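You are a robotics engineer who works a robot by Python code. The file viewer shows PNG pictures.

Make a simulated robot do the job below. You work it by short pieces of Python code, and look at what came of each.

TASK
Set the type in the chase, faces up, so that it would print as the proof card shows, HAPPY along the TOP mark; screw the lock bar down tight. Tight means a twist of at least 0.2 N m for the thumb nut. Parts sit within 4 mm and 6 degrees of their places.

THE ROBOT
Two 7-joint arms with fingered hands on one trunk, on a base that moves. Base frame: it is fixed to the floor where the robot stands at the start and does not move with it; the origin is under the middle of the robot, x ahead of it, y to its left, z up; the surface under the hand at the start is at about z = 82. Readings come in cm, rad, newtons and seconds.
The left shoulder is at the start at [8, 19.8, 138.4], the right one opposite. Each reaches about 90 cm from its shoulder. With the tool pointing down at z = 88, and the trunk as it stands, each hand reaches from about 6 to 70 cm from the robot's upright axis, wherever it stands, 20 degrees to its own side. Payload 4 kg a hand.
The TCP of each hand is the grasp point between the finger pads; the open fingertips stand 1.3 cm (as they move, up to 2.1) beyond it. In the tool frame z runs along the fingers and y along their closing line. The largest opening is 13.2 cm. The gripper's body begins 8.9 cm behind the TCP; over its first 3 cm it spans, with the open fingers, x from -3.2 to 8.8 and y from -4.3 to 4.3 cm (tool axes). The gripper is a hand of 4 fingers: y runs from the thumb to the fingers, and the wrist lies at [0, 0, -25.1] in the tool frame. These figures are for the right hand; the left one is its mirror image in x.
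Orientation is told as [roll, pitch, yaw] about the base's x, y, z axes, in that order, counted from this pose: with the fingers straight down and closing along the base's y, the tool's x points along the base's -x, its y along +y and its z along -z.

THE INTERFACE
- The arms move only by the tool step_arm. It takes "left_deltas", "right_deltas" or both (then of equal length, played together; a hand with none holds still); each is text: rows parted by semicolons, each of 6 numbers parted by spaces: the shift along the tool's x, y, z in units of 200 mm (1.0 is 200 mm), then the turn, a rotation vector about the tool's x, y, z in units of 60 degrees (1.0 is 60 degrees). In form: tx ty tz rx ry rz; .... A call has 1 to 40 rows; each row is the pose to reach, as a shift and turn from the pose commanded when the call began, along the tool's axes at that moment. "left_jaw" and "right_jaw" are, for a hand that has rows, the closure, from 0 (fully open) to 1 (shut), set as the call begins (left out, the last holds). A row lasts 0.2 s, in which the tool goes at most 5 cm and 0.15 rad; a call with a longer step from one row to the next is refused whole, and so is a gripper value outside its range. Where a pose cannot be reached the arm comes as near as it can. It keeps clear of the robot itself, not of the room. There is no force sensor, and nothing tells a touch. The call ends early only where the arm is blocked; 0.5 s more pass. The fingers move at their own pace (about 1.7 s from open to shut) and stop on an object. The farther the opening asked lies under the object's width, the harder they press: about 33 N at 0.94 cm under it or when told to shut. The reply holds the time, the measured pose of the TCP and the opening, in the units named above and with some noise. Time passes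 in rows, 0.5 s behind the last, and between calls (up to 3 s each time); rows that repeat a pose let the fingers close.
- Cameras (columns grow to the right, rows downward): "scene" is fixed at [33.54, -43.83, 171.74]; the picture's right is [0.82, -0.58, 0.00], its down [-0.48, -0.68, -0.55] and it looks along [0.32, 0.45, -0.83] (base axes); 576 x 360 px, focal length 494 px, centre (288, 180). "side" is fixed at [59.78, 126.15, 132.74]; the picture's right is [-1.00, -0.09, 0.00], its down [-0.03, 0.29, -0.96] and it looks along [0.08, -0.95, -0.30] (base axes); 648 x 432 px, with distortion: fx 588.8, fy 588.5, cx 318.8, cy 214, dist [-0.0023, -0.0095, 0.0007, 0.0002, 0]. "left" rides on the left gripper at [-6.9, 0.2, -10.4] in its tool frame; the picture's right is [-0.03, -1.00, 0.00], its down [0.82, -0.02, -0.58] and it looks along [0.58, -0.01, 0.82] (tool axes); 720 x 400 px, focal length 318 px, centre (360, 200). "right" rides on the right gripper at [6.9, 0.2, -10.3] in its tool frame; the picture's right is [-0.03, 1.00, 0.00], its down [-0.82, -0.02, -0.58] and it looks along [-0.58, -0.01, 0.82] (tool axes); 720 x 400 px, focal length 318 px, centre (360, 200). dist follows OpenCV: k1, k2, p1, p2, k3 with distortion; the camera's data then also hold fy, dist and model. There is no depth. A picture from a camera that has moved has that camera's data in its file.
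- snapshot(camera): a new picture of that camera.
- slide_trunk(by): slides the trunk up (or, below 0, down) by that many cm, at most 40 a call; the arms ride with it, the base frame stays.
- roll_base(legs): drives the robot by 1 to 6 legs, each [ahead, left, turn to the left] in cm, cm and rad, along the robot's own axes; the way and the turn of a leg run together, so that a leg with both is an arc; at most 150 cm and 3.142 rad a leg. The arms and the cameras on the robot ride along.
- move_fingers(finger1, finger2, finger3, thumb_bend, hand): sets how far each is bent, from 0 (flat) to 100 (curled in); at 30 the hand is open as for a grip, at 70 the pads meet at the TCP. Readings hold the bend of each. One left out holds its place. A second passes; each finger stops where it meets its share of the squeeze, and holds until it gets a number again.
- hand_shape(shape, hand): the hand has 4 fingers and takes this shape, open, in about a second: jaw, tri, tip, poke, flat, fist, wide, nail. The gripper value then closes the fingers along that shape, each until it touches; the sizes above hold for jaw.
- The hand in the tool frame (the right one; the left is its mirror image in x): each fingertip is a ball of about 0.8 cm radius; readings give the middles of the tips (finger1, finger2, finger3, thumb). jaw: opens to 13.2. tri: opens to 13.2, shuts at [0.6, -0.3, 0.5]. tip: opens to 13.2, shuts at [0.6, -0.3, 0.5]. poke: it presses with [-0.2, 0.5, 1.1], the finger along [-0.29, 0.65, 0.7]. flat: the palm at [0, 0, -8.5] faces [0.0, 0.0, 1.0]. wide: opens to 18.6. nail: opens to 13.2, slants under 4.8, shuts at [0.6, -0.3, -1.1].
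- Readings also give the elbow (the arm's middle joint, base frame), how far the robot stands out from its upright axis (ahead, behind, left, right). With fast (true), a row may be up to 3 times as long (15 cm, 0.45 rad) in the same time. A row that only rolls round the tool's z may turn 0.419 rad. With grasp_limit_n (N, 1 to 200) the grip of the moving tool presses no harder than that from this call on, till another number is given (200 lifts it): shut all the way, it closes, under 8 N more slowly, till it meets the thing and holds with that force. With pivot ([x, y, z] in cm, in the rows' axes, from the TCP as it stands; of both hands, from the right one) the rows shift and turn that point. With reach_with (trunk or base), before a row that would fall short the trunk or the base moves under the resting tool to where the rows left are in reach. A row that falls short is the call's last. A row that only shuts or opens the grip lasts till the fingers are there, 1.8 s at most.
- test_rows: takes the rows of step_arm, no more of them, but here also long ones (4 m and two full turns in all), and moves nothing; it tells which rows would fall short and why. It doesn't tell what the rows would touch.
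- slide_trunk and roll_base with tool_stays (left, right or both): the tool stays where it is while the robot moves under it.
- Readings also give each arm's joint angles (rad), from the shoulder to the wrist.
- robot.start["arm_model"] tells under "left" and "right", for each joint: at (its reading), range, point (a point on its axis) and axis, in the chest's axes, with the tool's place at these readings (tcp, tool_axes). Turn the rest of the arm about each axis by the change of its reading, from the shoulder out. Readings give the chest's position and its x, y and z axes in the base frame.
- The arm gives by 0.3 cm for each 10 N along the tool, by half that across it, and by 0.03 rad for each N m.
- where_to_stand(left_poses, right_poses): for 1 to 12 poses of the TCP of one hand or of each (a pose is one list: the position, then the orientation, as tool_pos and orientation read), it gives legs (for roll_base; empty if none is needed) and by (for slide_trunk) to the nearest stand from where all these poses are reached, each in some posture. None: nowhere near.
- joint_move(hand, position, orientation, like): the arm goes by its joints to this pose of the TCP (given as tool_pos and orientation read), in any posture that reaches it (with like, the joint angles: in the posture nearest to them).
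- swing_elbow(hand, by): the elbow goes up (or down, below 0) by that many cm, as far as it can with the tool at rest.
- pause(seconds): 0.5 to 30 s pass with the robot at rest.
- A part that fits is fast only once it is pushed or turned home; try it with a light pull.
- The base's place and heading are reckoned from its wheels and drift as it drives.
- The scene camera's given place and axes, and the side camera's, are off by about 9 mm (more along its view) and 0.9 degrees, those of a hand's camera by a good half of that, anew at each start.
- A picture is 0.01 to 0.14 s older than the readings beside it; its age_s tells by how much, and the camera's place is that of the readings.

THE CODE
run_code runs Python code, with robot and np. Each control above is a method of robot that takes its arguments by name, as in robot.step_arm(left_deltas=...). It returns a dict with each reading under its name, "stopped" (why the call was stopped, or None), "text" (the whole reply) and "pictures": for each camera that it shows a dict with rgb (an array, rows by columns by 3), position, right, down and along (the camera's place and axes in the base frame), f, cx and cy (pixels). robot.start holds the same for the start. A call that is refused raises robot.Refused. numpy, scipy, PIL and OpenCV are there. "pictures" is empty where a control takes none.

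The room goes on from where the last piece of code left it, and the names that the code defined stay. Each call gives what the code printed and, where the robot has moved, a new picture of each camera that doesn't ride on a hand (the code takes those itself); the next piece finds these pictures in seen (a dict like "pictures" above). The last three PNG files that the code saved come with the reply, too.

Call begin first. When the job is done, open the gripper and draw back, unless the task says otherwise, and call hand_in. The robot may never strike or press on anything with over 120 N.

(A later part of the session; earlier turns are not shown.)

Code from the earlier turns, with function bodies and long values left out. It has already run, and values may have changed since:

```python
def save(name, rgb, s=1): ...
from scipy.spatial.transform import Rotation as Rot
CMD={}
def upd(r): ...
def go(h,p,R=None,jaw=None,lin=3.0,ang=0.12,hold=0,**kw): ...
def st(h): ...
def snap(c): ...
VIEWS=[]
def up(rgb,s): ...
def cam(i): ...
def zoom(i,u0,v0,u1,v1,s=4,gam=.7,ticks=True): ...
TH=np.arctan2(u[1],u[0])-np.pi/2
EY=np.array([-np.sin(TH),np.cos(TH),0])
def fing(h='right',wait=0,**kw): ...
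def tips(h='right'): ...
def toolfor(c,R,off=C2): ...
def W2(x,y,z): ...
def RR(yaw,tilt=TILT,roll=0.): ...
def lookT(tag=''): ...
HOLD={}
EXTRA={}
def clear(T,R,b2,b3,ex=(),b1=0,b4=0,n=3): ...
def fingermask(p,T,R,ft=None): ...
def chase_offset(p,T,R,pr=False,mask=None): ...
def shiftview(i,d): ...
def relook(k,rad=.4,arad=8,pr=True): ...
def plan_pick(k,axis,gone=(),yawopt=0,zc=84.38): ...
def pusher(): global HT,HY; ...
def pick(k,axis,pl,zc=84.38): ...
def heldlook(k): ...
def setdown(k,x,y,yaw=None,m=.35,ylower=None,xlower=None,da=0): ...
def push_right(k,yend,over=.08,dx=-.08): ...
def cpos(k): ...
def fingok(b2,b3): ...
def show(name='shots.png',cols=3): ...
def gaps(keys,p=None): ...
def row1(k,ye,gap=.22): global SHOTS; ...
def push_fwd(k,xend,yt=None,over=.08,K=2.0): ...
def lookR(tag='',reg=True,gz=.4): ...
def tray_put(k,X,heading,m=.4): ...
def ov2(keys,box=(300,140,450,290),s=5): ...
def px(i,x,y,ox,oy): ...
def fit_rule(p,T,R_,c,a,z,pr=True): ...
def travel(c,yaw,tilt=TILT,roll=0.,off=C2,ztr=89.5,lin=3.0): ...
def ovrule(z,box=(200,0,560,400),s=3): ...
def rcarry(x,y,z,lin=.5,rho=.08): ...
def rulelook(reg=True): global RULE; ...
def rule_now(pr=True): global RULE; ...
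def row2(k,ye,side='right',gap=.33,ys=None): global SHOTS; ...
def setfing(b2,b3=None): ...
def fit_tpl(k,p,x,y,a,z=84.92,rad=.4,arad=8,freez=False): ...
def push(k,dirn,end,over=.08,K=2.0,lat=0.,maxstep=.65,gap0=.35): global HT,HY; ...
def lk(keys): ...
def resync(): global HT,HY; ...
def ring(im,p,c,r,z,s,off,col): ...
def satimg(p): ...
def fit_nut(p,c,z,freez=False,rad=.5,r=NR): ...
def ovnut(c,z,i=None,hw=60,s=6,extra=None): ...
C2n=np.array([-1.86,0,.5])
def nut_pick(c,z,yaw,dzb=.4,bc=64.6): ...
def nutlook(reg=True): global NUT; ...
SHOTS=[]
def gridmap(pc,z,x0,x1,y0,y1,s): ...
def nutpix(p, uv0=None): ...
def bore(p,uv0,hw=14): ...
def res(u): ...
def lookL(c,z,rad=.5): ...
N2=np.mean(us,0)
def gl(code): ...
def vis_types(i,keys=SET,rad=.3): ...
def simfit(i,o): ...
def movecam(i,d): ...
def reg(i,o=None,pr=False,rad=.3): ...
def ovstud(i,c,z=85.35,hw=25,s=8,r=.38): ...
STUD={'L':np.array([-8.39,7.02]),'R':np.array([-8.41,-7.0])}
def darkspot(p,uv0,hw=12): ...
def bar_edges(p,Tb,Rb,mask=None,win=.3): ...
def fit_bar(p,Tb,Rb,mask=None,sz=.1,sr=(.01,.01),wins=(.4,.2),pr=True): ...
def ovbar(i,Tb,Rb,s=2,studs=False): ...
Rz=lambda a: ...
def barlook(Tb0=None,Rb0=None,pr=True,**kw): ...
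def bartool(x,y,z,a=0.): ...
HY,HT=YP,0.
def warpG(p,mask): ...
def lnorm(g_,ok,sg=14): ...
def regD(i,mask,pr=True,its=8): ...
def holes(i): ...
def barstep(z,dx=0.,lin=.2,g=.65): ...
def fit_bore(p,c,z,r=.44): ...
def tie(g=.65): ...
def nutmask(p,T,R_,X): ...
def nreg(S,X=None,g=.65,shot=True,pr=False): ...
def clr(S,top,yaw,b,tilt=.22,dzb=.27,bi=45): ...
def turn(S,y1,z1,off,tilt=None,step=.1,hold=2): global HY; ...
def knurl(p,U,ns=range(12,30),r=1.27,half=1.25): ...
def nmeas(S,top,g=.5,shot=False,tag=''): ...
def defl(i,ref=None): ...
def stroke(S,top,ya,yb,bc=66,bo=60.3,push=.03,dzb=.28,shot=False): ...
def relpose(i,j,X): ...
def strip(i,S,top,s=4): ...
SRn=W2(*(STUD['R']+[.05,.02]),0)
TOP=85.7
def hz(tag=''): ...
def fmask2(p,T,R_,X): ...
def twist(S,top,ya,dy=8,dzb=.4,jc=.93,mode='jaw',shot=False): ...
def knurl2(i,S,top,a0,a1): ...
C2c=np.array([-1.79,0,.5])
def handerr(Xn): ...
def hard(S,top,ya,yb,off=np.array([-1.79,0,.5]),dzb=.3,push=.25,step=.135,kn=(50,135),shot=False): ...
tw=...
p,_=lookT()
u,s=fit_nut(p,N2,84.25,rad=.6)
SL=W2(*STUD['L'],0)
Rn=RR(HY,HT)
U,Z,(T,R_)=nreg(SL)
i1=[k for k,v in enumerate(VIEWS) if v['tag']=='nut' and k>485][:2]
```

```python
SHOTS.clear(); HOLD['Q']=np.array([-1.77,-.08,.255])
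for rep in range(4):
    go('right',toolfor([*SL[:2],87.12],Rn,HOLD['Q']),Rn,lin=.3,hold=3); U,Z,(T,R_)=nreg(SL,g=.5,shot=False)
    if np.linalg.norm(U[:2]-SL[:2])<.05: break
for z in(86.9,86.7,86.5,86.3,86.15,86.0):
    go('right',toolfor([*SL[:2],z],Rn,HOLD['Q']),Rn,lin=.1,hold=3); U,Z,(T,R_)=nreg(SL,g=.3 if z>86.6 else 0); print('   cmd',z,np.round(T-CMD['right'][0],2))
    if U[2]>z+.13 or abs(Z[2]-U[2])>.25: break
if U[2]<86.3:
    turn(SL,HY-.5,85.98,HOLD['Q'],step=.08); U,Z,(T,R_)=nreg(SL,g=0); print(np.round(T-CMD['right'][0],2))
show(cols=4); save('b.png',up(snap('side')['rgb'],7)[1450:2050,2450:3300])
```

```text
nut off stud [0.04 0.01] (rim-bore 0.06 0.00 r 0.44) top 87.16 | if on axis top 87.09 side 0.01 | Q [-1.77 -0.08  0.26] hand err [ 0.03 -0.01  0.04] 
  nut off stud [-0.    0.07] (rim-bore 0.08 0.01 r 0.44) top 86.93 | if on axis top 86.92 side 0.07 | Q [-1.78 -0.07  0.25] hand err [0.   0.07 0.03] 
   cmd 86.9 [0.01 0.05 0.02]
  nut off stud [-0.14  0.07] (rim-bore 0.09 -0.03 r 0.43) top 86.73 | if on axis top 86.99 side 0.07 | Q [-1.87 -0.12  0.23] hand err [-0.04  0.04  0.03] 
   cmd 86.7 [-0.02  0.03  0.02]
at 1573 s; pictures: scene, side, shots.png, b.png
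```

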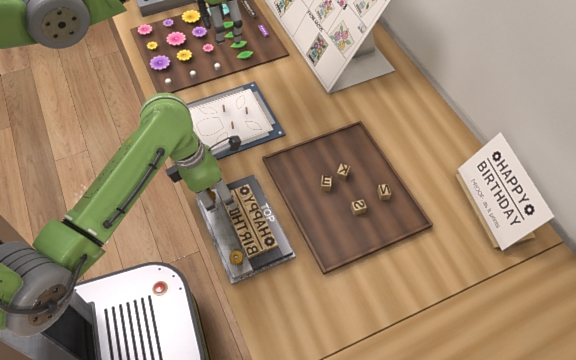

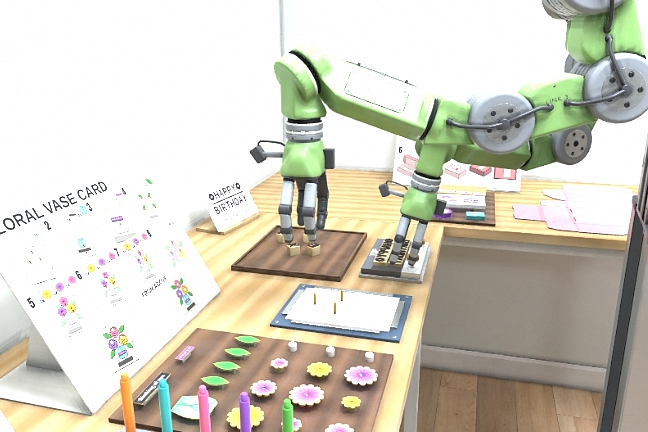

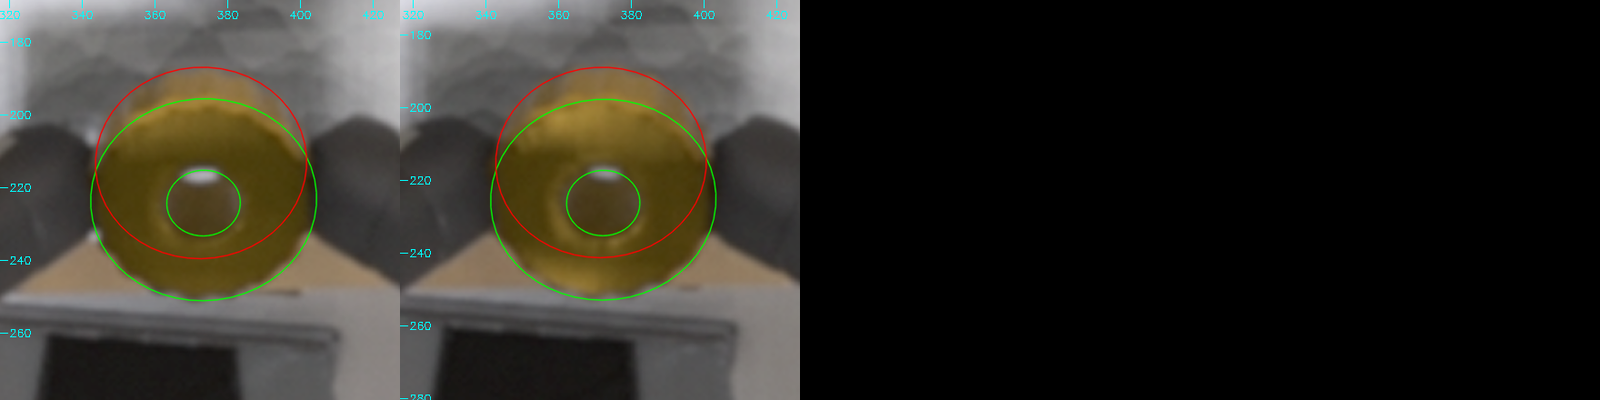

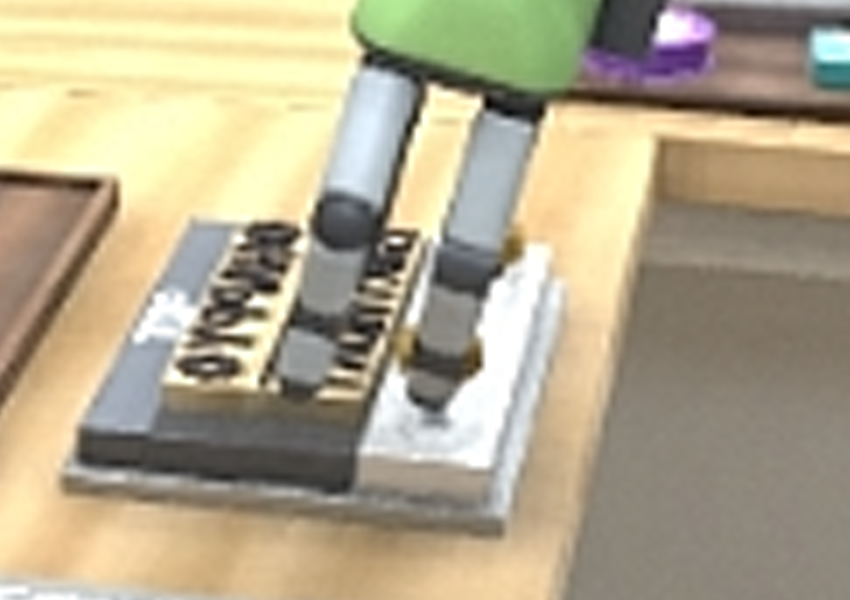

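```python
SHOTS.clear()
go('right',CMD['right'][0]-.09*EY+[0,0,.05],Rn,lin=.05,hold=3); U,Z,(T,R_)=nreg(SL,g=0); print(np.round(T-CMD['right'][0],2),tips()[1:3].tolist())
save('a.png',np.hstack([zoom(k,335,180,415,260,8,.8) for k in(len(VIEWS)-3,len(VIEWS)-2,len(VIEWS)-1)]))
```

```text
nut off stud [-0.1   0.09] (rim-bore 0.08 -0.01 r 0.43) top 86.80 | if on axis top 86.99 side 0.09 | Q [-1.85 -0.21  0.24] hand err [-0.04  0.04  0.03] 
[-0.    0.05  0.04] [[-1.8, 1.65, 0.53], [-1.78, -2.03, 0.68]]
at 1574 s; pictures: scene, side, a.png
```

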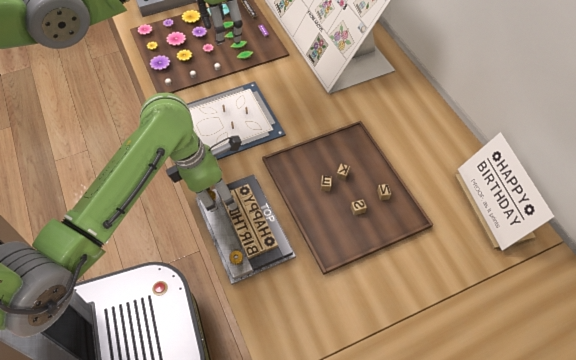

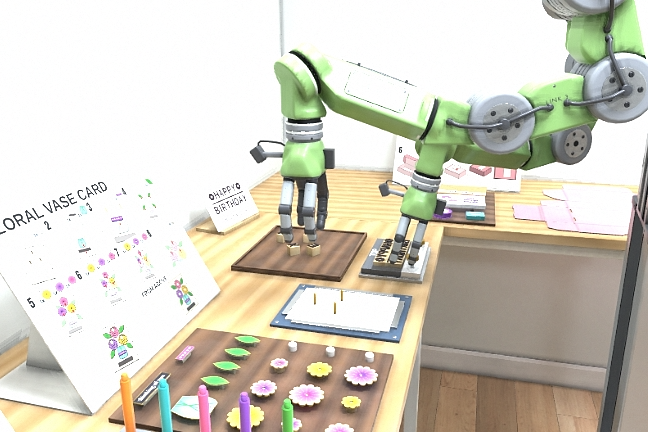

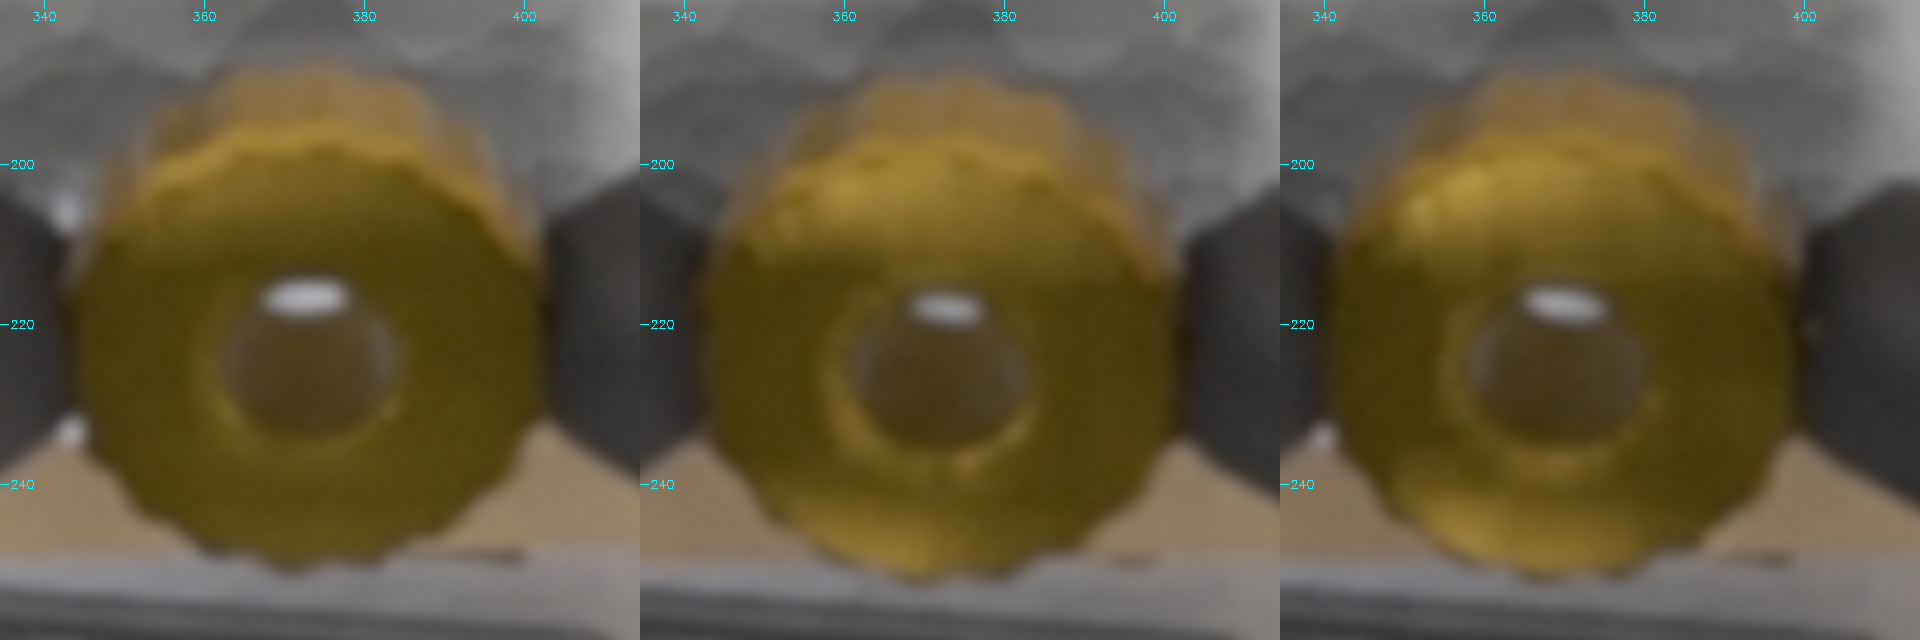

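```python
go('right',CMD['right'][0]+[0,0,.5],Rn,lin=.15,hold=3); upd(robot.pause(seconds=1)); U,Z,(T,R_)=nreg(SL,g=.6); print(tips()[1:3].tolist())
save('a.png',np.hstack([zoom(k,325,170,425,270,6,.8) for k in(len(VIEWS)-4,len(VIEWS)-2,len(VIEWS)-1)]))
```

```text
nut off stud [-0.12  0.12] (rim-bore 0.08 -0.02 r 0.43) top 87.29 | if on axis top 87.51 side 0.13 | Q [-1.85 -0.21  0.24] hand err [-0.03  0.08  0.03] 
[[-1.8, 1.65, 0.53], [-1.78, -2.03, 0.68]]
at 1577 s; pictures: scene, side, a.png
```

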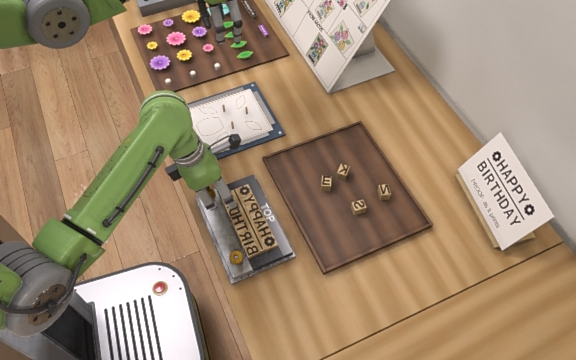

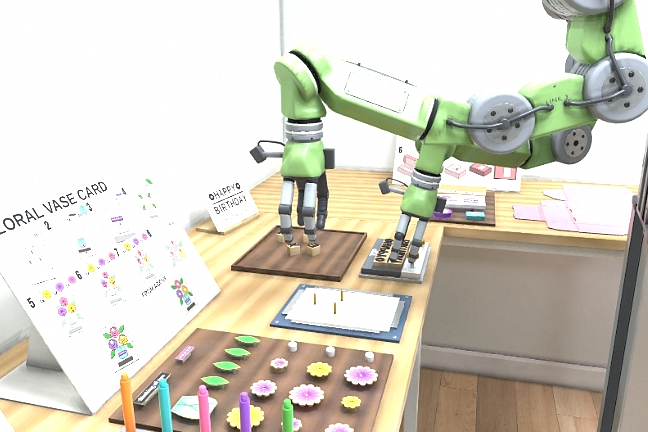

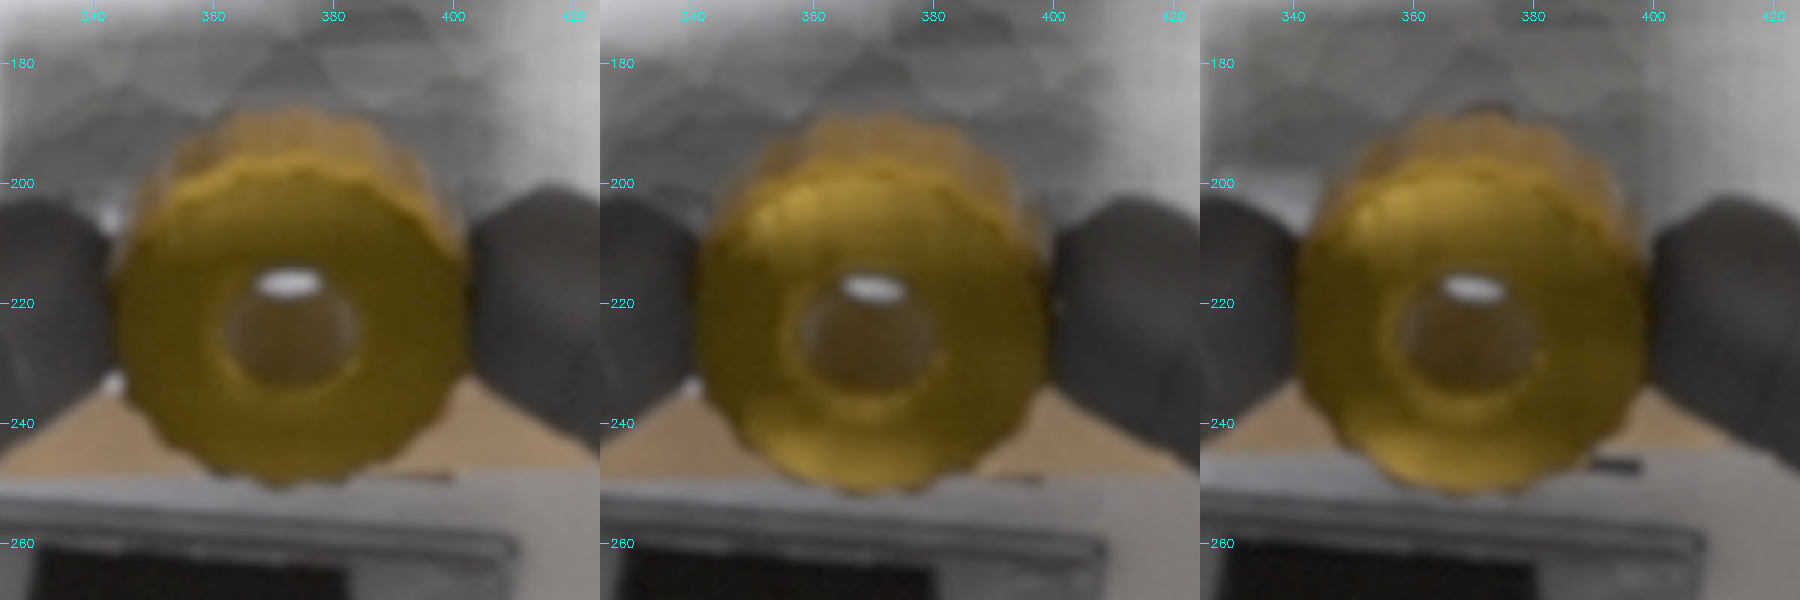

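```python
HOLD['Q']=np.array([-1.80,-.2,.14]); X=np.array([66.6,-12.])
travel([*X,88.6],HY,HT,off=HOLD['Q'],ztr=88.6,lin=1.5); nutlook(False)
go('right',toolfor([*X,85.],Rn,HOLD['Q']),Rn,lin=.8,hold=1); nutlook(False)
go('right',toolfor([*X,84.24],Rn,HOLD['Q']),Rn,lin=.2,hold=2)
fing(finger2=58.5,finger3=58.5,wait=1.); print(tips()[1:3].tolist())
go('right',CMD['right'][0]+[0,0,1.9],Rn,lin=.6,hold=1); p,_=lookT(); u,s=fit_nut(p,X,84.25,rad=.6); print(u,s)
SHOTS.clear(); nut_pick(u,84.25,HY,dzb=.38,bc=65.); show(); print(HOLD['Q'])
```

```text
nut [ 66.45 -12.03  88.57] chase [10.   -8.4  88.57] Q [-1.81 -0.23  0.14] sc 0.25 [-0.13 -0.1  -0.05]
  nut [ 66.7  -11.96  84.99] chase [10.23 -8.28 84.99] Q [-1.77 -0.23  0.15] sc 0.26 [ 0.05  0.07 -0.03]
[[-1.81, 2.69, 0.74], [-1.84, -2.71, 0.61]]
[ 66.45450371 -12.17503529] 0.2503460645675659
  nut sc 0.25 hand err [-0.09  0.02 -0.02]
  nut sc 0.27 hand err [ 0.03 -0.03 -0.  ]
  closed [[-1.86, 1.81, 0.53], [-1.82, -1.85, 0.47]]
  Q [-1.8   0.05  0.16]
  nut [ 66.42 -12.14  88.25] chase [ 9.98 -8.51 88.25] Q [-1.9   0.    0.13] sc 0.25 [ 0.05 -0.01  0.06]
[-1.89694416  0.00081815  0.13354992]
at 1594 s; pictures: scene, side, shots.png
```

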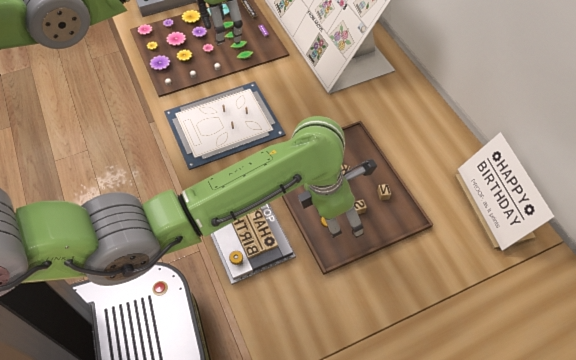

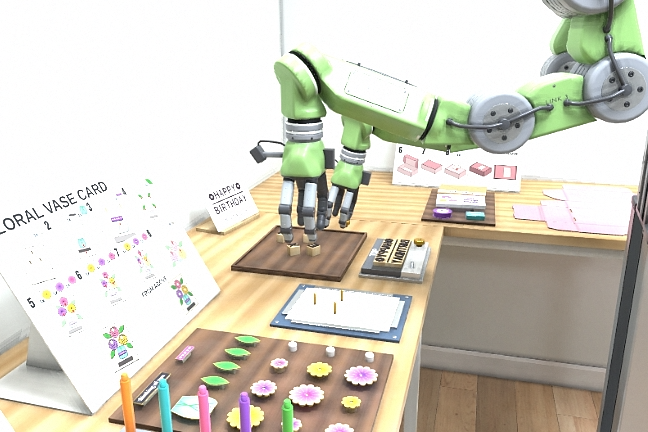

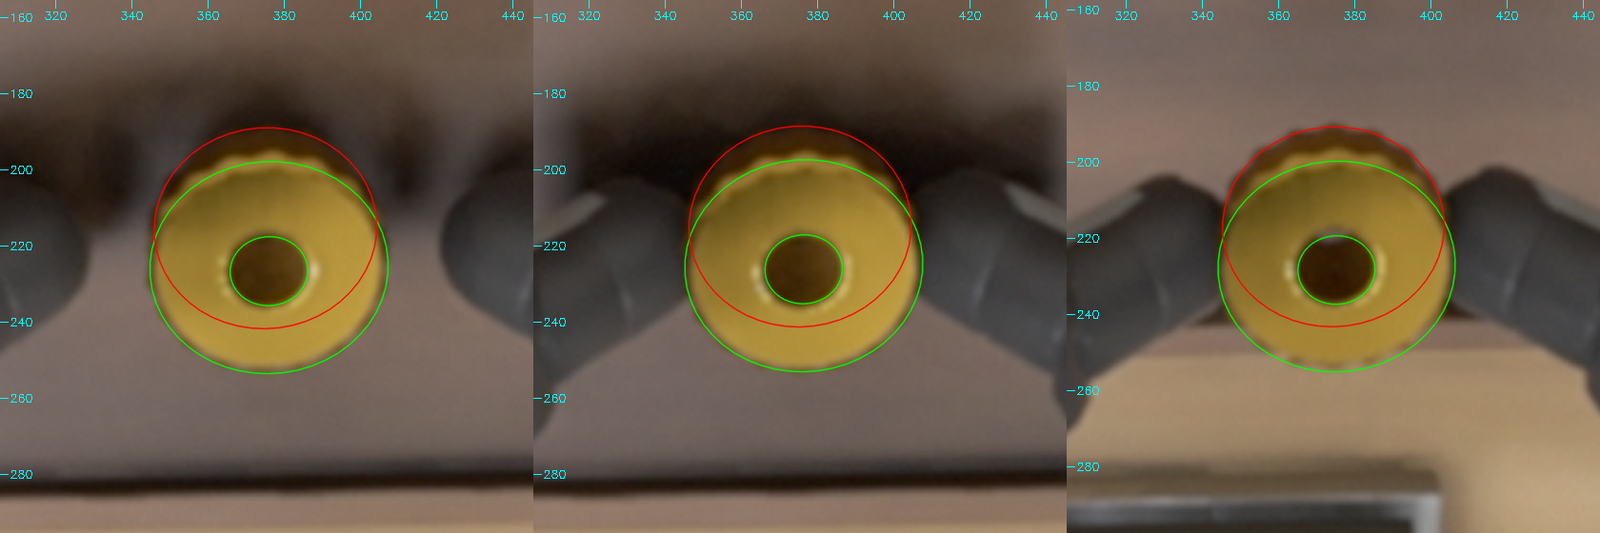

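```python
HOLD['Q']=np.array([-1.85,0.,.09]); SHOTS.clear()
travel([*SL[:2],88.3],TH+np.pi,.22,off=HOLD['Q'],ztr=88.5,lin=1.5)
U,Z,(T,R_)=nreg(SL); HOLD['Q']=R_.T@(U-T)
for rep in range(5):
    go('right',toolfor([*SL[:2],87.2],Rn,HOLD['Q']),Rn,lin=.3,hold=3); U,Z,(T,R_)=nreg(SL,g=.5,shot=False); HOLD['Q']=(HOLD['Q']+R_.T@(U-T))/2
    if np.linalg.norm(U[:2]-SL[:2])<.05 and rep: break
print(tips()[1:3].tolist())
save('a.png',np.hstack([zoom(k,335,180,415,260,8,.8) for k in(len(VIEWS)-1,494)]))
```

```text
nut off stud [ 0.03 -0.08] (rim-bore 0.02 0.01 r 0.44) top 88.31 | if on axis top 88.27 side 0.09 | Q [-1.81  0.    0.1 ] hand err [-0.02 -0.08  0.01] 
  nut off stud [0.08 0.01] (rim-bore 0.05 0.01 r 0.44) top 87.25 | if on axis top 87.10 side 0.00 | Q [-1.79 -0.    0.1 ] hand err [0.06 0.01 0.04] 
  nut off stud [ 0.03 -0.01] (rim-bore 0.07 0.02 r 0.44) top 87.22 | if on axis top 87.16 side 0.02 | Q [-1.79  0.    0.1 ] hand err [ 0.02 -0.    0.03] 
[[-1.82, 1.65, 0.5], [-1.82, -1.85, 0.47]]
at 1600 s; pictures: scene, side, a.png
```

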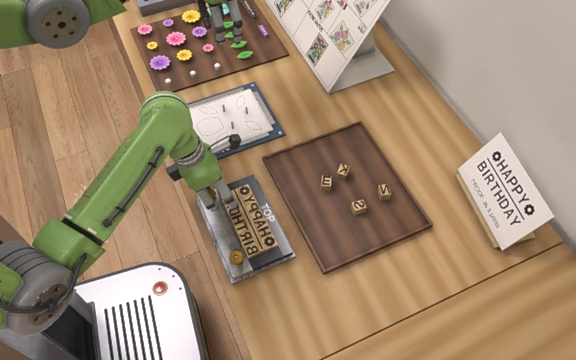

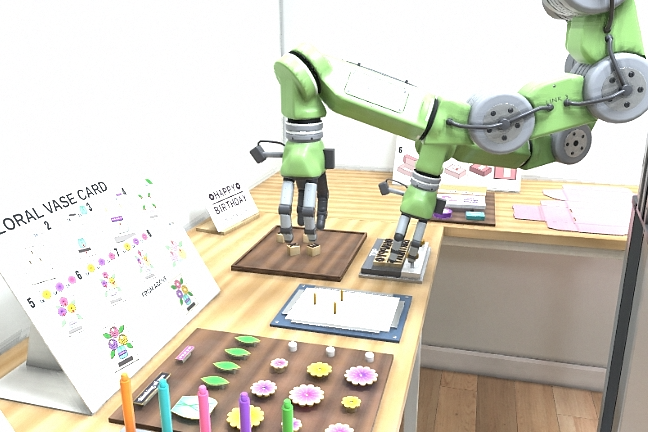

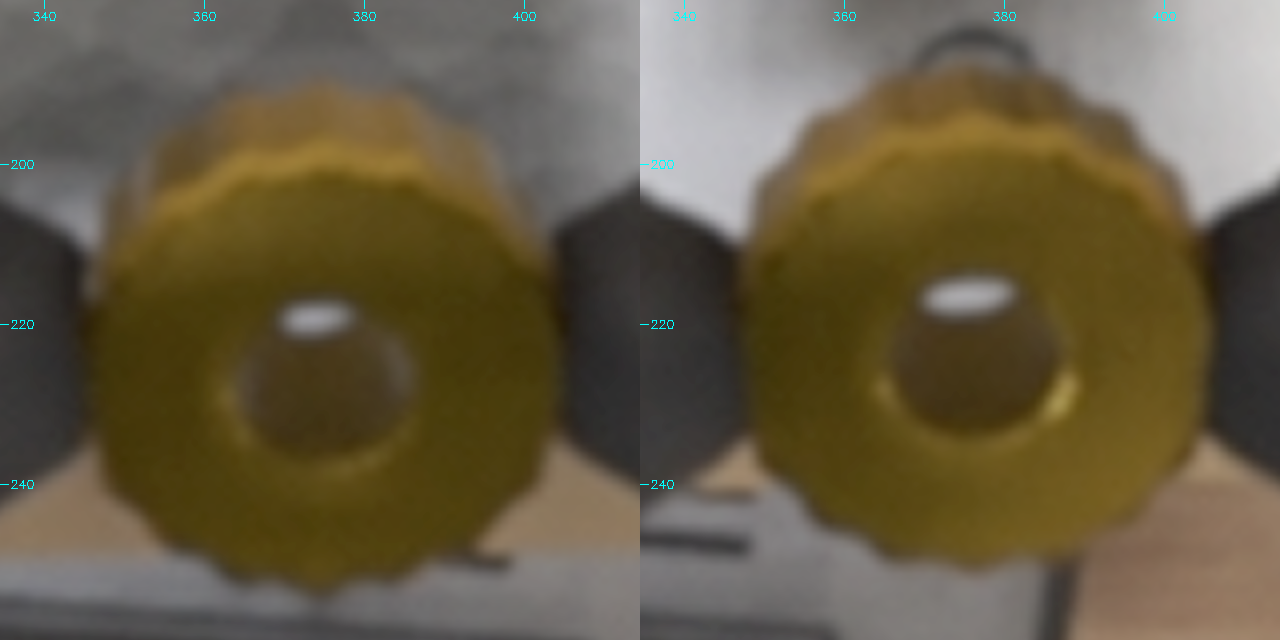

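```python
SHOTS.clear(); HOLD['Q']=np.array([-1.795,0.,.10])
for z in(86.95,86.75,86.55,86.35,86.2,86.05):
    go('right',toolfor([*SL[:2],z],Rn,HOLD['Q']),Rn,lin=.1,hold=3); U,Z,(T,R_)=nreg(SL,g=.3 if z>86.6 else 0); print('   cmd',z,np.round(T-CMD['right'][0],2))
    if U[2]>z+.13 or abs(Z[2]-U[2])>.25: break
show(cols=4); save('b.png',up(snap('side')['rgb'],7)[1450:2050,2450:3300])
```

```text
nut off stud [ 0.05 -0.05] (rim-bore 0.07 0.02 r 0.44) top 86.99 | if on axis top 86.90 side 0.05 | Q [-1.79 -0.    0.1 ] hand err [ 0.04 -0.06  0.04] 
   cmd 86.95 [ 0.02 -0.04  0.03]
  nut off stud [ 0.05 -0.05] (rim-bore 0.05 0.03 r 0.44) top 86.71 | if on axis top 86.62 side 0.05 | Q [-1.78 -0.    0.1 ] hand err [ 0.04 -0.06 -0.03] 
   cmd 86.75 [ 0.02 -0.04 -0.02]
  nut off stud [0.01 0.02] (rim-bore 0.10 -0.01 r 0.42) top 86.55 | if on axis top 86.52 side 0.02 | Q [-1.8  -0.02  0.1 ] hand err [ 0.04 -0.06 -0.03] 
   cmd 86.55 [0.03 0.01 0.  ]
  nut off stud [-0.02  0.02] (rim-bore 0.11 -0.02 r 0.41) top 86.39 | if on axis top 86.43 side 0.03 | Q [-1.81 -0.02  0.1 ] hand err [ 0.04 -0.06 -0.03] 
   cmd 86.35 [-0.01  0.01  0.04]
  nut off stud [ 0.06 -0.02] (rim-bore 0.13 -0.01 r 0.41) top 86.19 | if on axis top 86.07 side 0.03 | Q [-1.75  0.03  0.11] hand err [ 0.04 -0.06 -0.03] 
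   cmd 86.2 [ 0.02  0.01 -0.01]
  nut off stud [ 0.02 -0.02] (rim-bore 0.12 -0.02 r 0.41) top 86.10 | if on axis top 86.07 side 0.03 | Q [-1.79  0.03  0.1 ] hand err [ 0.04 -0.06 -0.03] 
   cmd 86.05 [0.01 0.01 0.05]
at 1608 s; pictures: scene, side, shots.png, b.png
```

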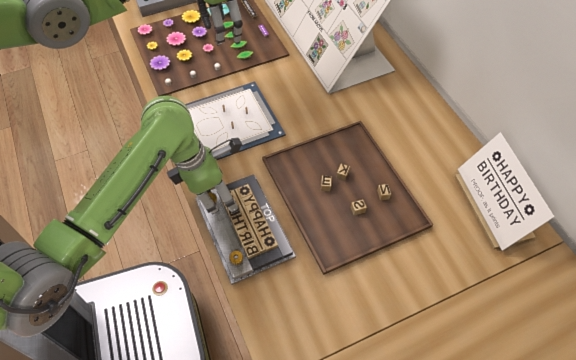

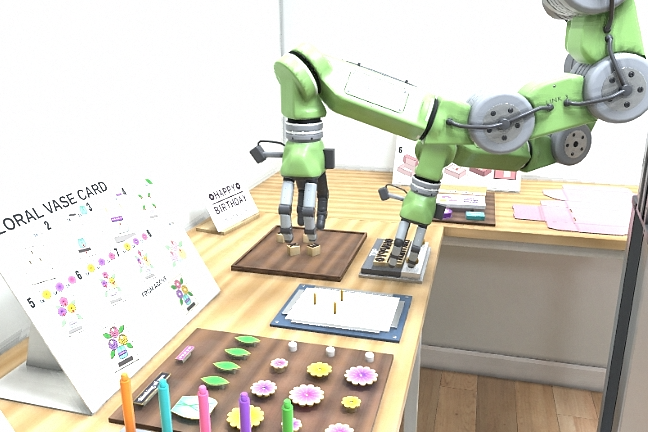

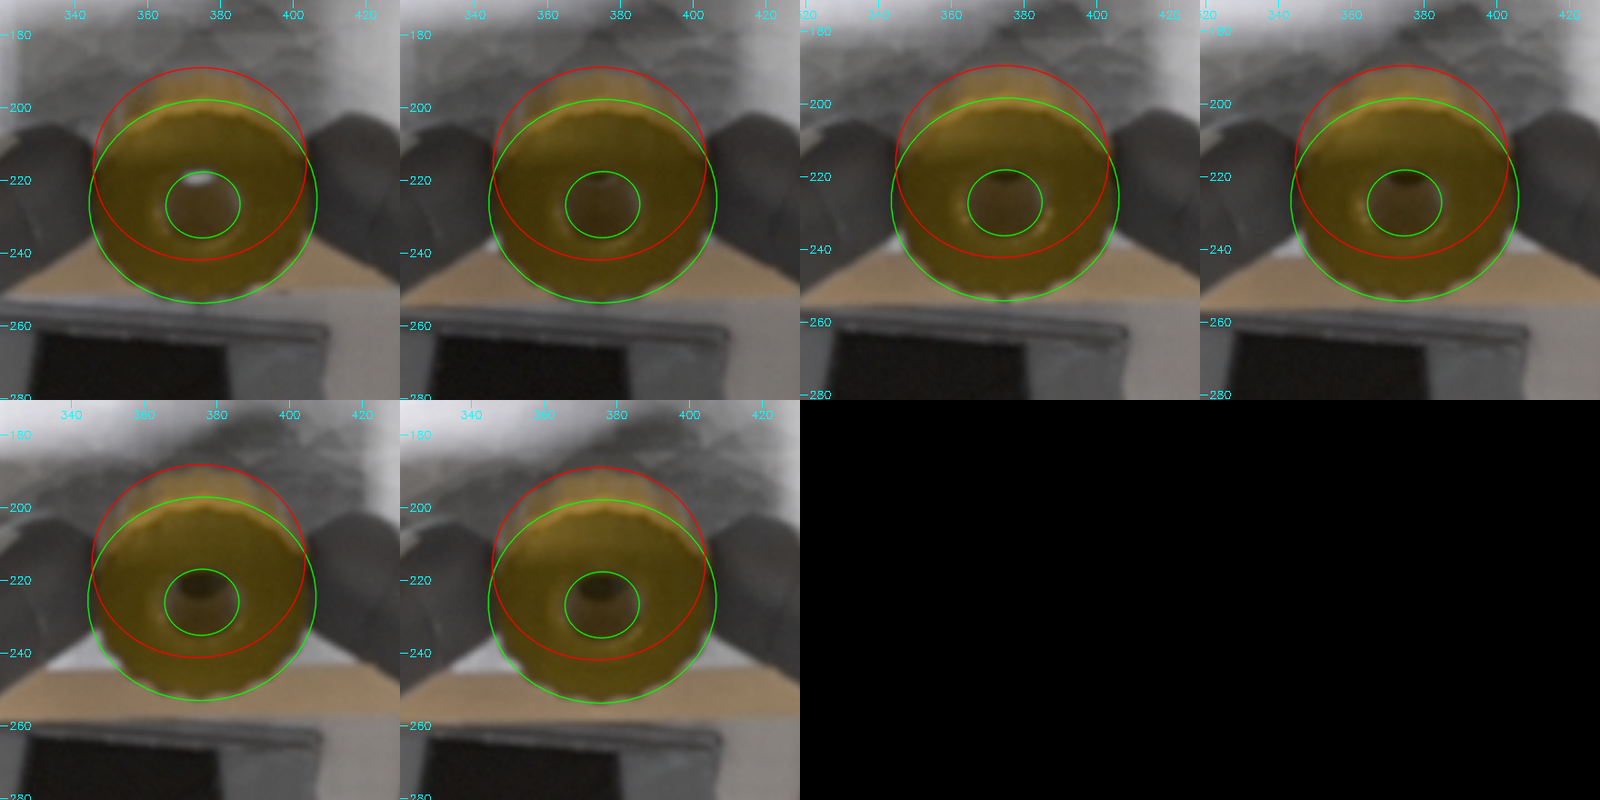

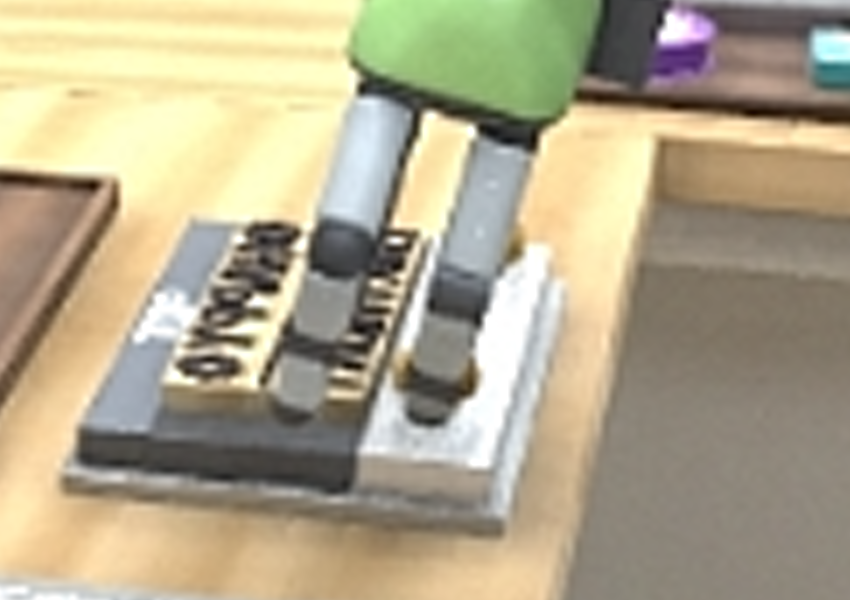

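```python
print([(d_,clr(SL,86.0,HY+np.radians(d_),64,bi=47)) for d_ in(-35,-20,0)])
for top in(86.1,85.7): print(top,[(d_,clr(SL,top,TH+np.radians(d_),60.3,bi=47)[0]) for d_ in(-50,-42,-30,0,29,33,40)])
SHOTS.clear(); turn(SL,HY-.55,86.0,HOLD['Q'],step=.08); U,Z,(T,R_)=nreg(SL,g=0); print(np.round(T-CMD['right'][0],2))
fing(finger2=60,finger3=60,wait=.5); U,Z,_=nreg(SL,X=np.array([*SL[:2],86.15]),g=.5)
go('right',CMD['right'][0]+[0,0,1.9],CMD['right'][1],lin=.5,hold=1)
for y in(1.4,TH+.5,TH-.7):
    turn(SL,y,87.7,C2n,step=.13); U,Z,_=nreg(SL,X=np.array([*SL[:2],86.15]),g=.5)
show(cols=3); save('a.png',VIEWS[-1]['rgb'],2); st('right')
```

```text
[(-35, (0.65, 'Y1')), (-20, (0.6, 'H1')), (0, (0.47, 'D'))]
86.1 [(-50, 0.51), (-42, 0.75), (-30, 0.75), (0, 0.75), (29, 0.53), (33, 0.42), (40, 0.27)]
85.7 [(-50, 0.29), (-42, 0.35), (-30, 0.35), (0, 0.35), (29, 0.3), (33, 0.18), (40, -0.02)]
  nut off stud [-0.04 -0.01] (rim-bore 0.02 -0.05 r 0.46) top 86.00 | if on axis top 86.06 side 0.03 | Q [-1.84  0.01  0.09] hand err [ 0.04 -0.06 -0.03] 
[ 0.01 -0.02 -0.  ]
  nut off stud [ 0.03 -0.04] (rim-bore 0.02 -0.05 r 0.46) top 86.15 | if on axis top 86.06 side 0.02 | Q [-1.75  0.04 -0.04] hand err [ 0.05  0.01 -0.  ] 
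  nut off stud [ 0.01 -0.05] (rim-bore 0.01 -0.05 r 0.46) top 86.15 | if on axis top 86.03 side 0.01 | Q [-2.17 -0.04  2.06] hand err [-0.02 -0.03  0.03] 
  nut off stud [ 0.07 -0.03] (rim-bore 0.04 -0.04 r 0.44) top 86.15 | if on axis top 86.26 side 0.06 | Q [-2.26 -0.11  1.99] hand err [-0.04  0.04 -0.01] 
  nut off stud [ 0.06 -0.02] (rim-bore 0.02 0.04 r 0.42) top 86.15 | if on axis top 86.29 side 0.02 | Q [-2.3   0.07  1.95] hand err [-0.06 -0.01 -0.04] 
right pos [49.86, 7.85, 88.5] ori [0.004, 0.222, -0.88] w 7.65 cmd [50.    7.74 88.57] [ 0.001  0.221 -0.88 ] q [-0.557, -0.023, 0.168, 1.721, 2.351, 2.534, 1.778] elbow [24.14, -4.28, 107.67] t 1619.2
at 1619 s; pictures: scene, side, shots.png, a.png
```

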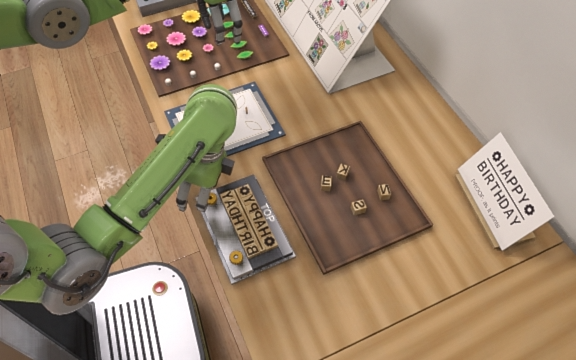

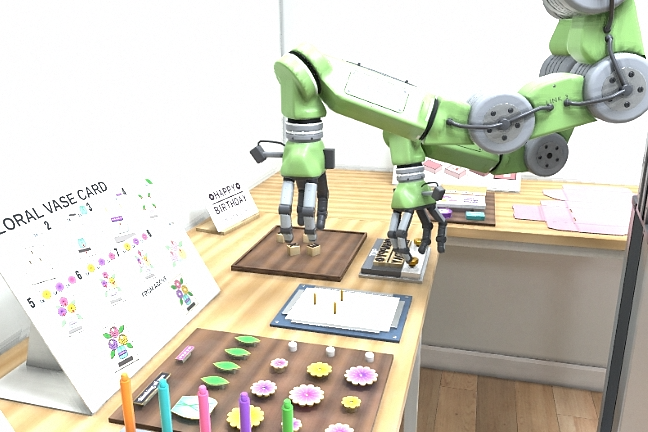

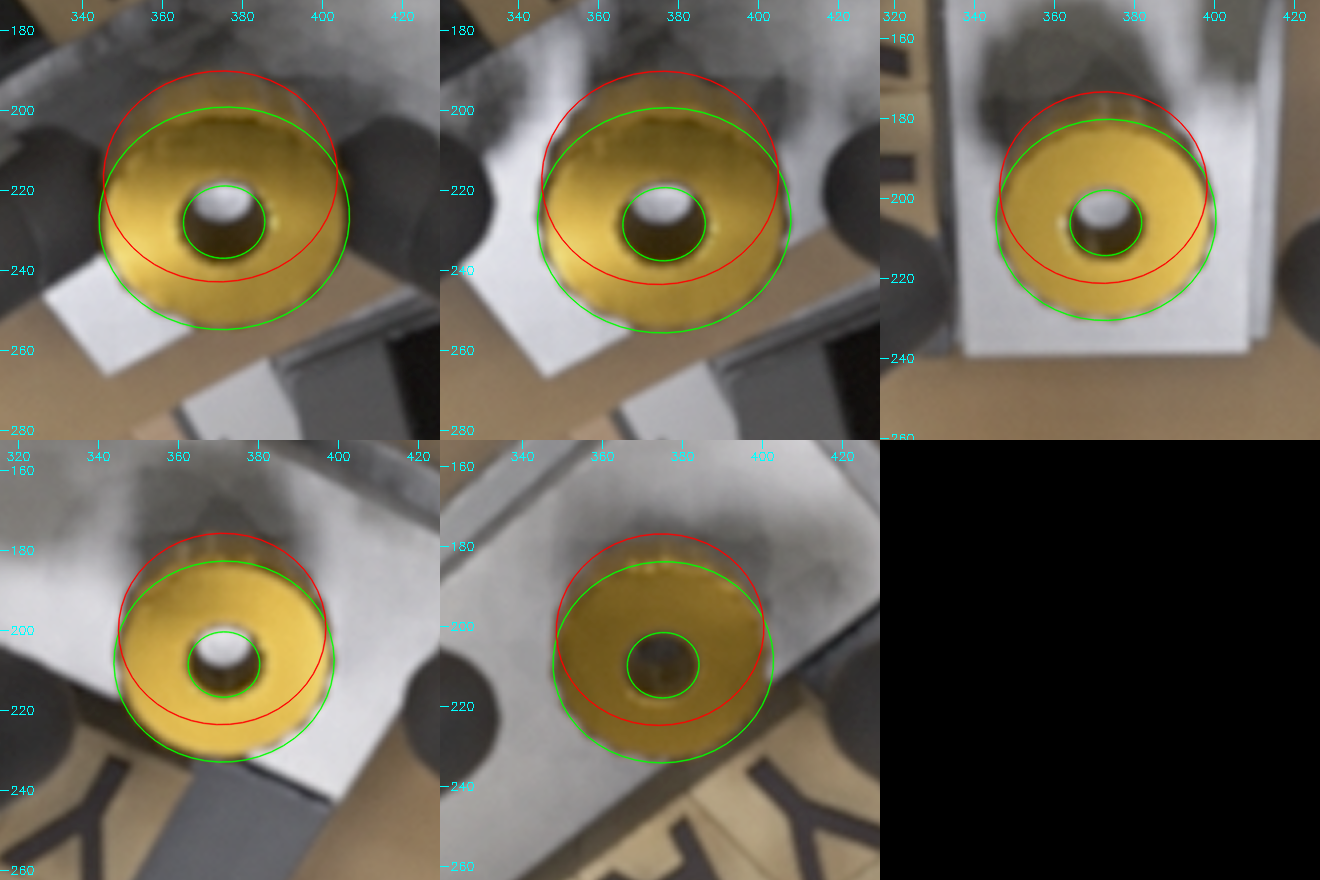

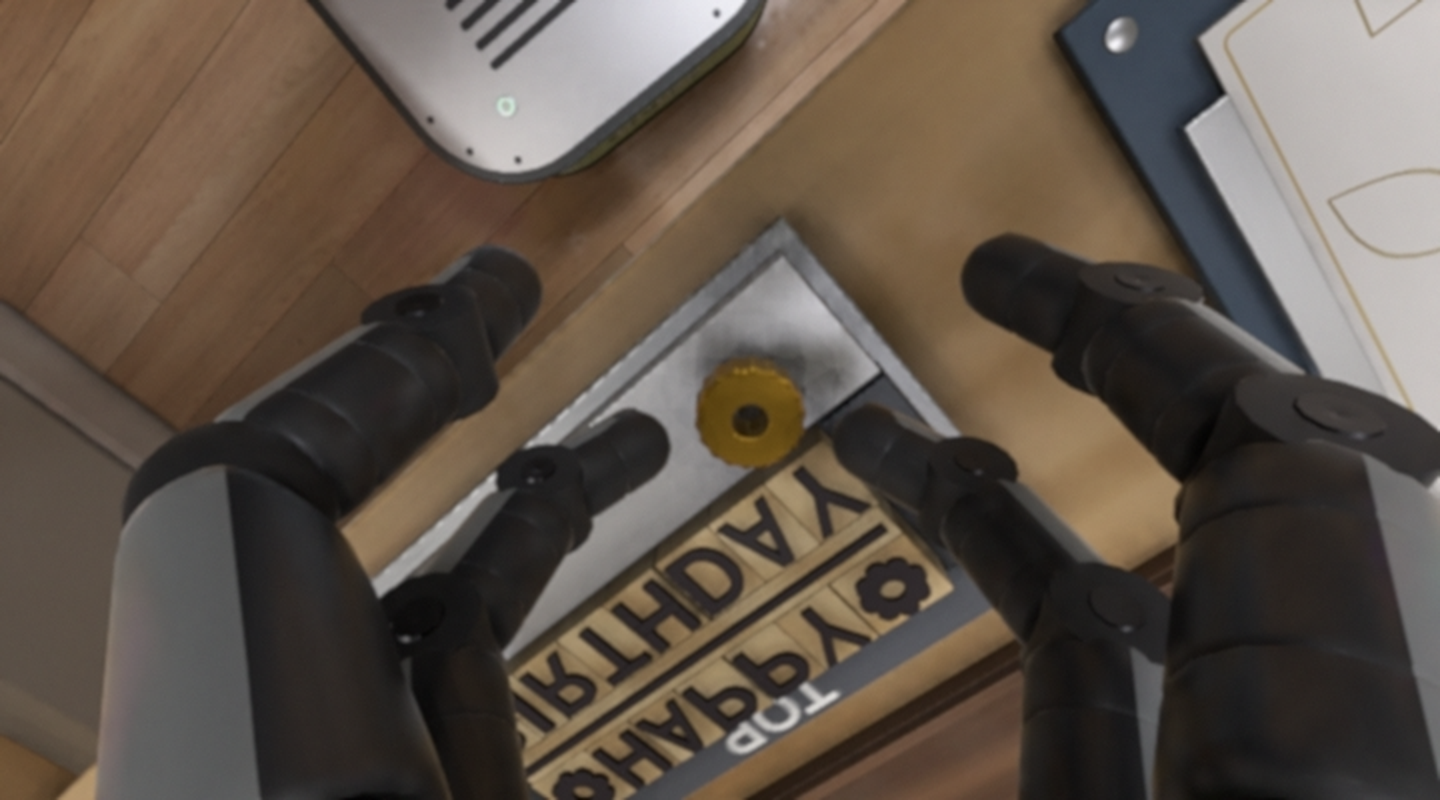

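```python
SLn=W2(*(STUD['L']+[.04,-.03]),0); TOP=86.15; HZ=[]
def stroke(S,top,ya,yb,bc=66,bo=60.3,push=.03,dzb=.28):
    turn(S,TH+np.radians(ya),top-dzb,C2c,step=.135,hold=1); z0=nmeas(S,top,tag='start',g=.4)
    fing(finger2=bc,finger3=bc); turn(S,TH+np.radians(yb),top-dzb-push,C2c,step=.12,hold=1); fing(finger2=bo,finger3=bo)
    z1=nmeas(S,top,g=.3,tag='open'); return z0,z1
Rn=RR(HY,HT); go('right',toolfor([*SLn[:2],TOP-.28],Rn,C2c),Rn,lin=.5,hold=1)
for k in range(12):
    z=stroke(SLn,TOP,30,-42); HZ.append(np.mean(z)); b0=HZ[0]-86.138
    TOP=.6*(TOP-.025)+.4*(HZ[-1]-b0-.0125)
    if k==5 and HZ[0]-HZ[5]<.05: print('not sinking'); break
print(np.round(HZ,3),TOP)
```

```text
start yaw 30 top 86.22 off [ 0.05 -0.02] knurl 9.5 (0.59) hand [ 0.01 -0.03  0.  ] dyaw -0.0021 f [[-1.76, 2.52], [-1.8, -2.41]]
  open yaw -42 top 86.12 off [0.   0.03] knurl -4.3 (0.70) hand [ 0.    0.07 -0.02] dyaw 0.0004 f [[-1.82, 2.4], [-1.83, -2.56]]
  start yaw 30 top 86.21 off [ 0.06 -0.01] knurl -4.9 (0.30) hand [-0.01 -0.06  0.07] dyaw 0.0055 f [[-1.82, 2.4], [-1.8, -2.47]]
  open yaw -42 top 86.10 off [0.01 0.04] knurl 3.4 (0.68) hand [ 0.07  0.07 -0.08] dyaw -0.0030 f [[-1.76, 2.48], [-1.77, -2.51]]
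  start yaw 30 top 86.17 off [ 0.06 -0.02] knurl 8.2 (0.50) hand [-0.03 -0.05  0.06] dyaw -0.0011 f [[-1.76, 2.48], [-1.77, -2.51]]
  open yaw -42 top 86.08 off [0.01 0.03] knurl -1.9 (0.78) hand [ 0.05 -0.01 -0.07] dyaw -0.0008 f [[-1.81, 2.64], [-1.82, -2.64]]
  start yaw 30 top 86.14 off [ 0.04 -0.01] knurl 4.0 (0.10) hand [ 0.01 -0.02  0.02] dyaw 0.0056 f [[-1.77, 2.43], [-1.81, -2.5]]
  open yaw -42 top 86.07 off [0.02 0.03] knurl 6.6 (0.68) hand [-0.03 -0.01 -0.12] dyaw -0.0039 f [[-1.77, 2.42], [-1.79, -2.54]]
  start yaw 30 top 86.11 off [ 0.05 -0.03] knurl 9.4 (0.60) hand [-0.04  0.02  0.06] dyaw 0.0006 f [[-1.77, 2.42], [-1.79, -2.54]]
  open yaw -42 top 86.04 off [0.01 0.03] knurl 0.7 (0.53) hand [-0.05  0.02 -0.04] dyaw -0.0017 f [[-1.83, 2.56], [-1.81, -2.59]]
  start yaw 30 top 86.09 off [ 0.04 -0.01] knurl 4.7 (0.43) hand [ 0.01 -0.02  0.07] dyaw 0.0067 f [[-1.83, 2.46], [-1.82, -2.47]]
  open yaw -42 top 86.02 off [0.01 0.03] knurl -9.3 (0.68) hand [ 0.09 -0.03 -0.1 ] dyaw 0.0008 f [[-1.82, 2.53], [-1.89, -2.45]]
  start yaw 30 top 86.06 off [ 0.05 -0.03] knurl -9.0 (0.50) hand [ 0.01 -0.06  0.05] dyaw 0.0031 f [[-1.82, 2.53], [-1.89, -2.45]]
  open yaw -42 top 86.00 off [0.02 0.03] knurl 6.5 (0.60) hand [ 0.03  0.06 -0.04] dyaw -0.0063 f [[-1.81, 2.54], [-1.75, -2.58]]
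  start yaw 30 top 86.06 off [ 0.06 -0.01] knurl 8.0 (0.41) hand [-0.    0.05  0.03] dyaw 0.0054 f [[-1.81, 2.54], [-1.78, -2.5]]
  open yaw -42 top 85.96 off [0.01 0.03] knurl -6.2 (0.73) hand [ 0.07  0.06 -0.03] dyaw -0.0048 f [[-1.82, 2.51], [-1.82, -2.51]]
  start yaw 30 top 86.03 off [ 0.05 -0.02] knurl -4.6 (0.23) hand [ 0.01 -0.11  0.06] dyaw 0.0018 f [[-1.82, 2.51], [-1.82, -2.51]]
  open yaw -42 top 85.96 off [0.02 0.03] knurl -7.8 (0.67) hand [-0.04  0.05 -0.06] dyaw -0.0039 f [[-1.85, 2.62], [-1.77, -2.62]]
  start yaw 30 top 86.00 off [ 0.05 -0.02] knurl -7.7 (0.28) hand [-0.07 -0.02  0.06] dyaw 0.0006 f [[-1.78, 2.47], [-1.8, -2.53]]
  open yaw -42 top 85.93 off [0.02 0.04] knurl -1.5 (0.85) hand [ 0.06 -0.01 -0.1 ] dyaw -0.0038 f [[-1.77, 2.61], [-1.85, -2.46]]
  start yaw 30 top 85.97 off [ 0.05 -0.02] knurl 1.7 (0.45) hand [-0.05  0.01  0.05] dyaw 0.0047 f [[-1.84, 2.51], [-1.85, -2.46]]
  open yaw -42 top 85.88 off [-0.    0.03] knurl -2.8 (0.74) hand [ 0.04  0.   -0.11] dyaw -0.0019 f [[-1.82, 2.52], [-1.78, -2.56]]
  start yaw 30 top 85.95 off [ 0.05 -0.02] knurl -0.0 (0.42) hand [ 0.02 -0.08 -0.  ] dyaw 0.0059 f [[-1.82, 2.52], [-1.78, -2.56]]
  open yaw -42 top 85.87 off [0.01 0.03] knurl 3.7 (0.74) hand [ 0.05  0.12 -0.02] dyaw 0.0010 f [[-1.83, 2.52], [-1.8, -2.54]]
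[86.169 86.153 86.125 86.102 86.075 86.056 86.028 86.01  85.991 85.963
 85.927 85.908] 85.86435904646203
at 1705 s; pictures: scene, side
```

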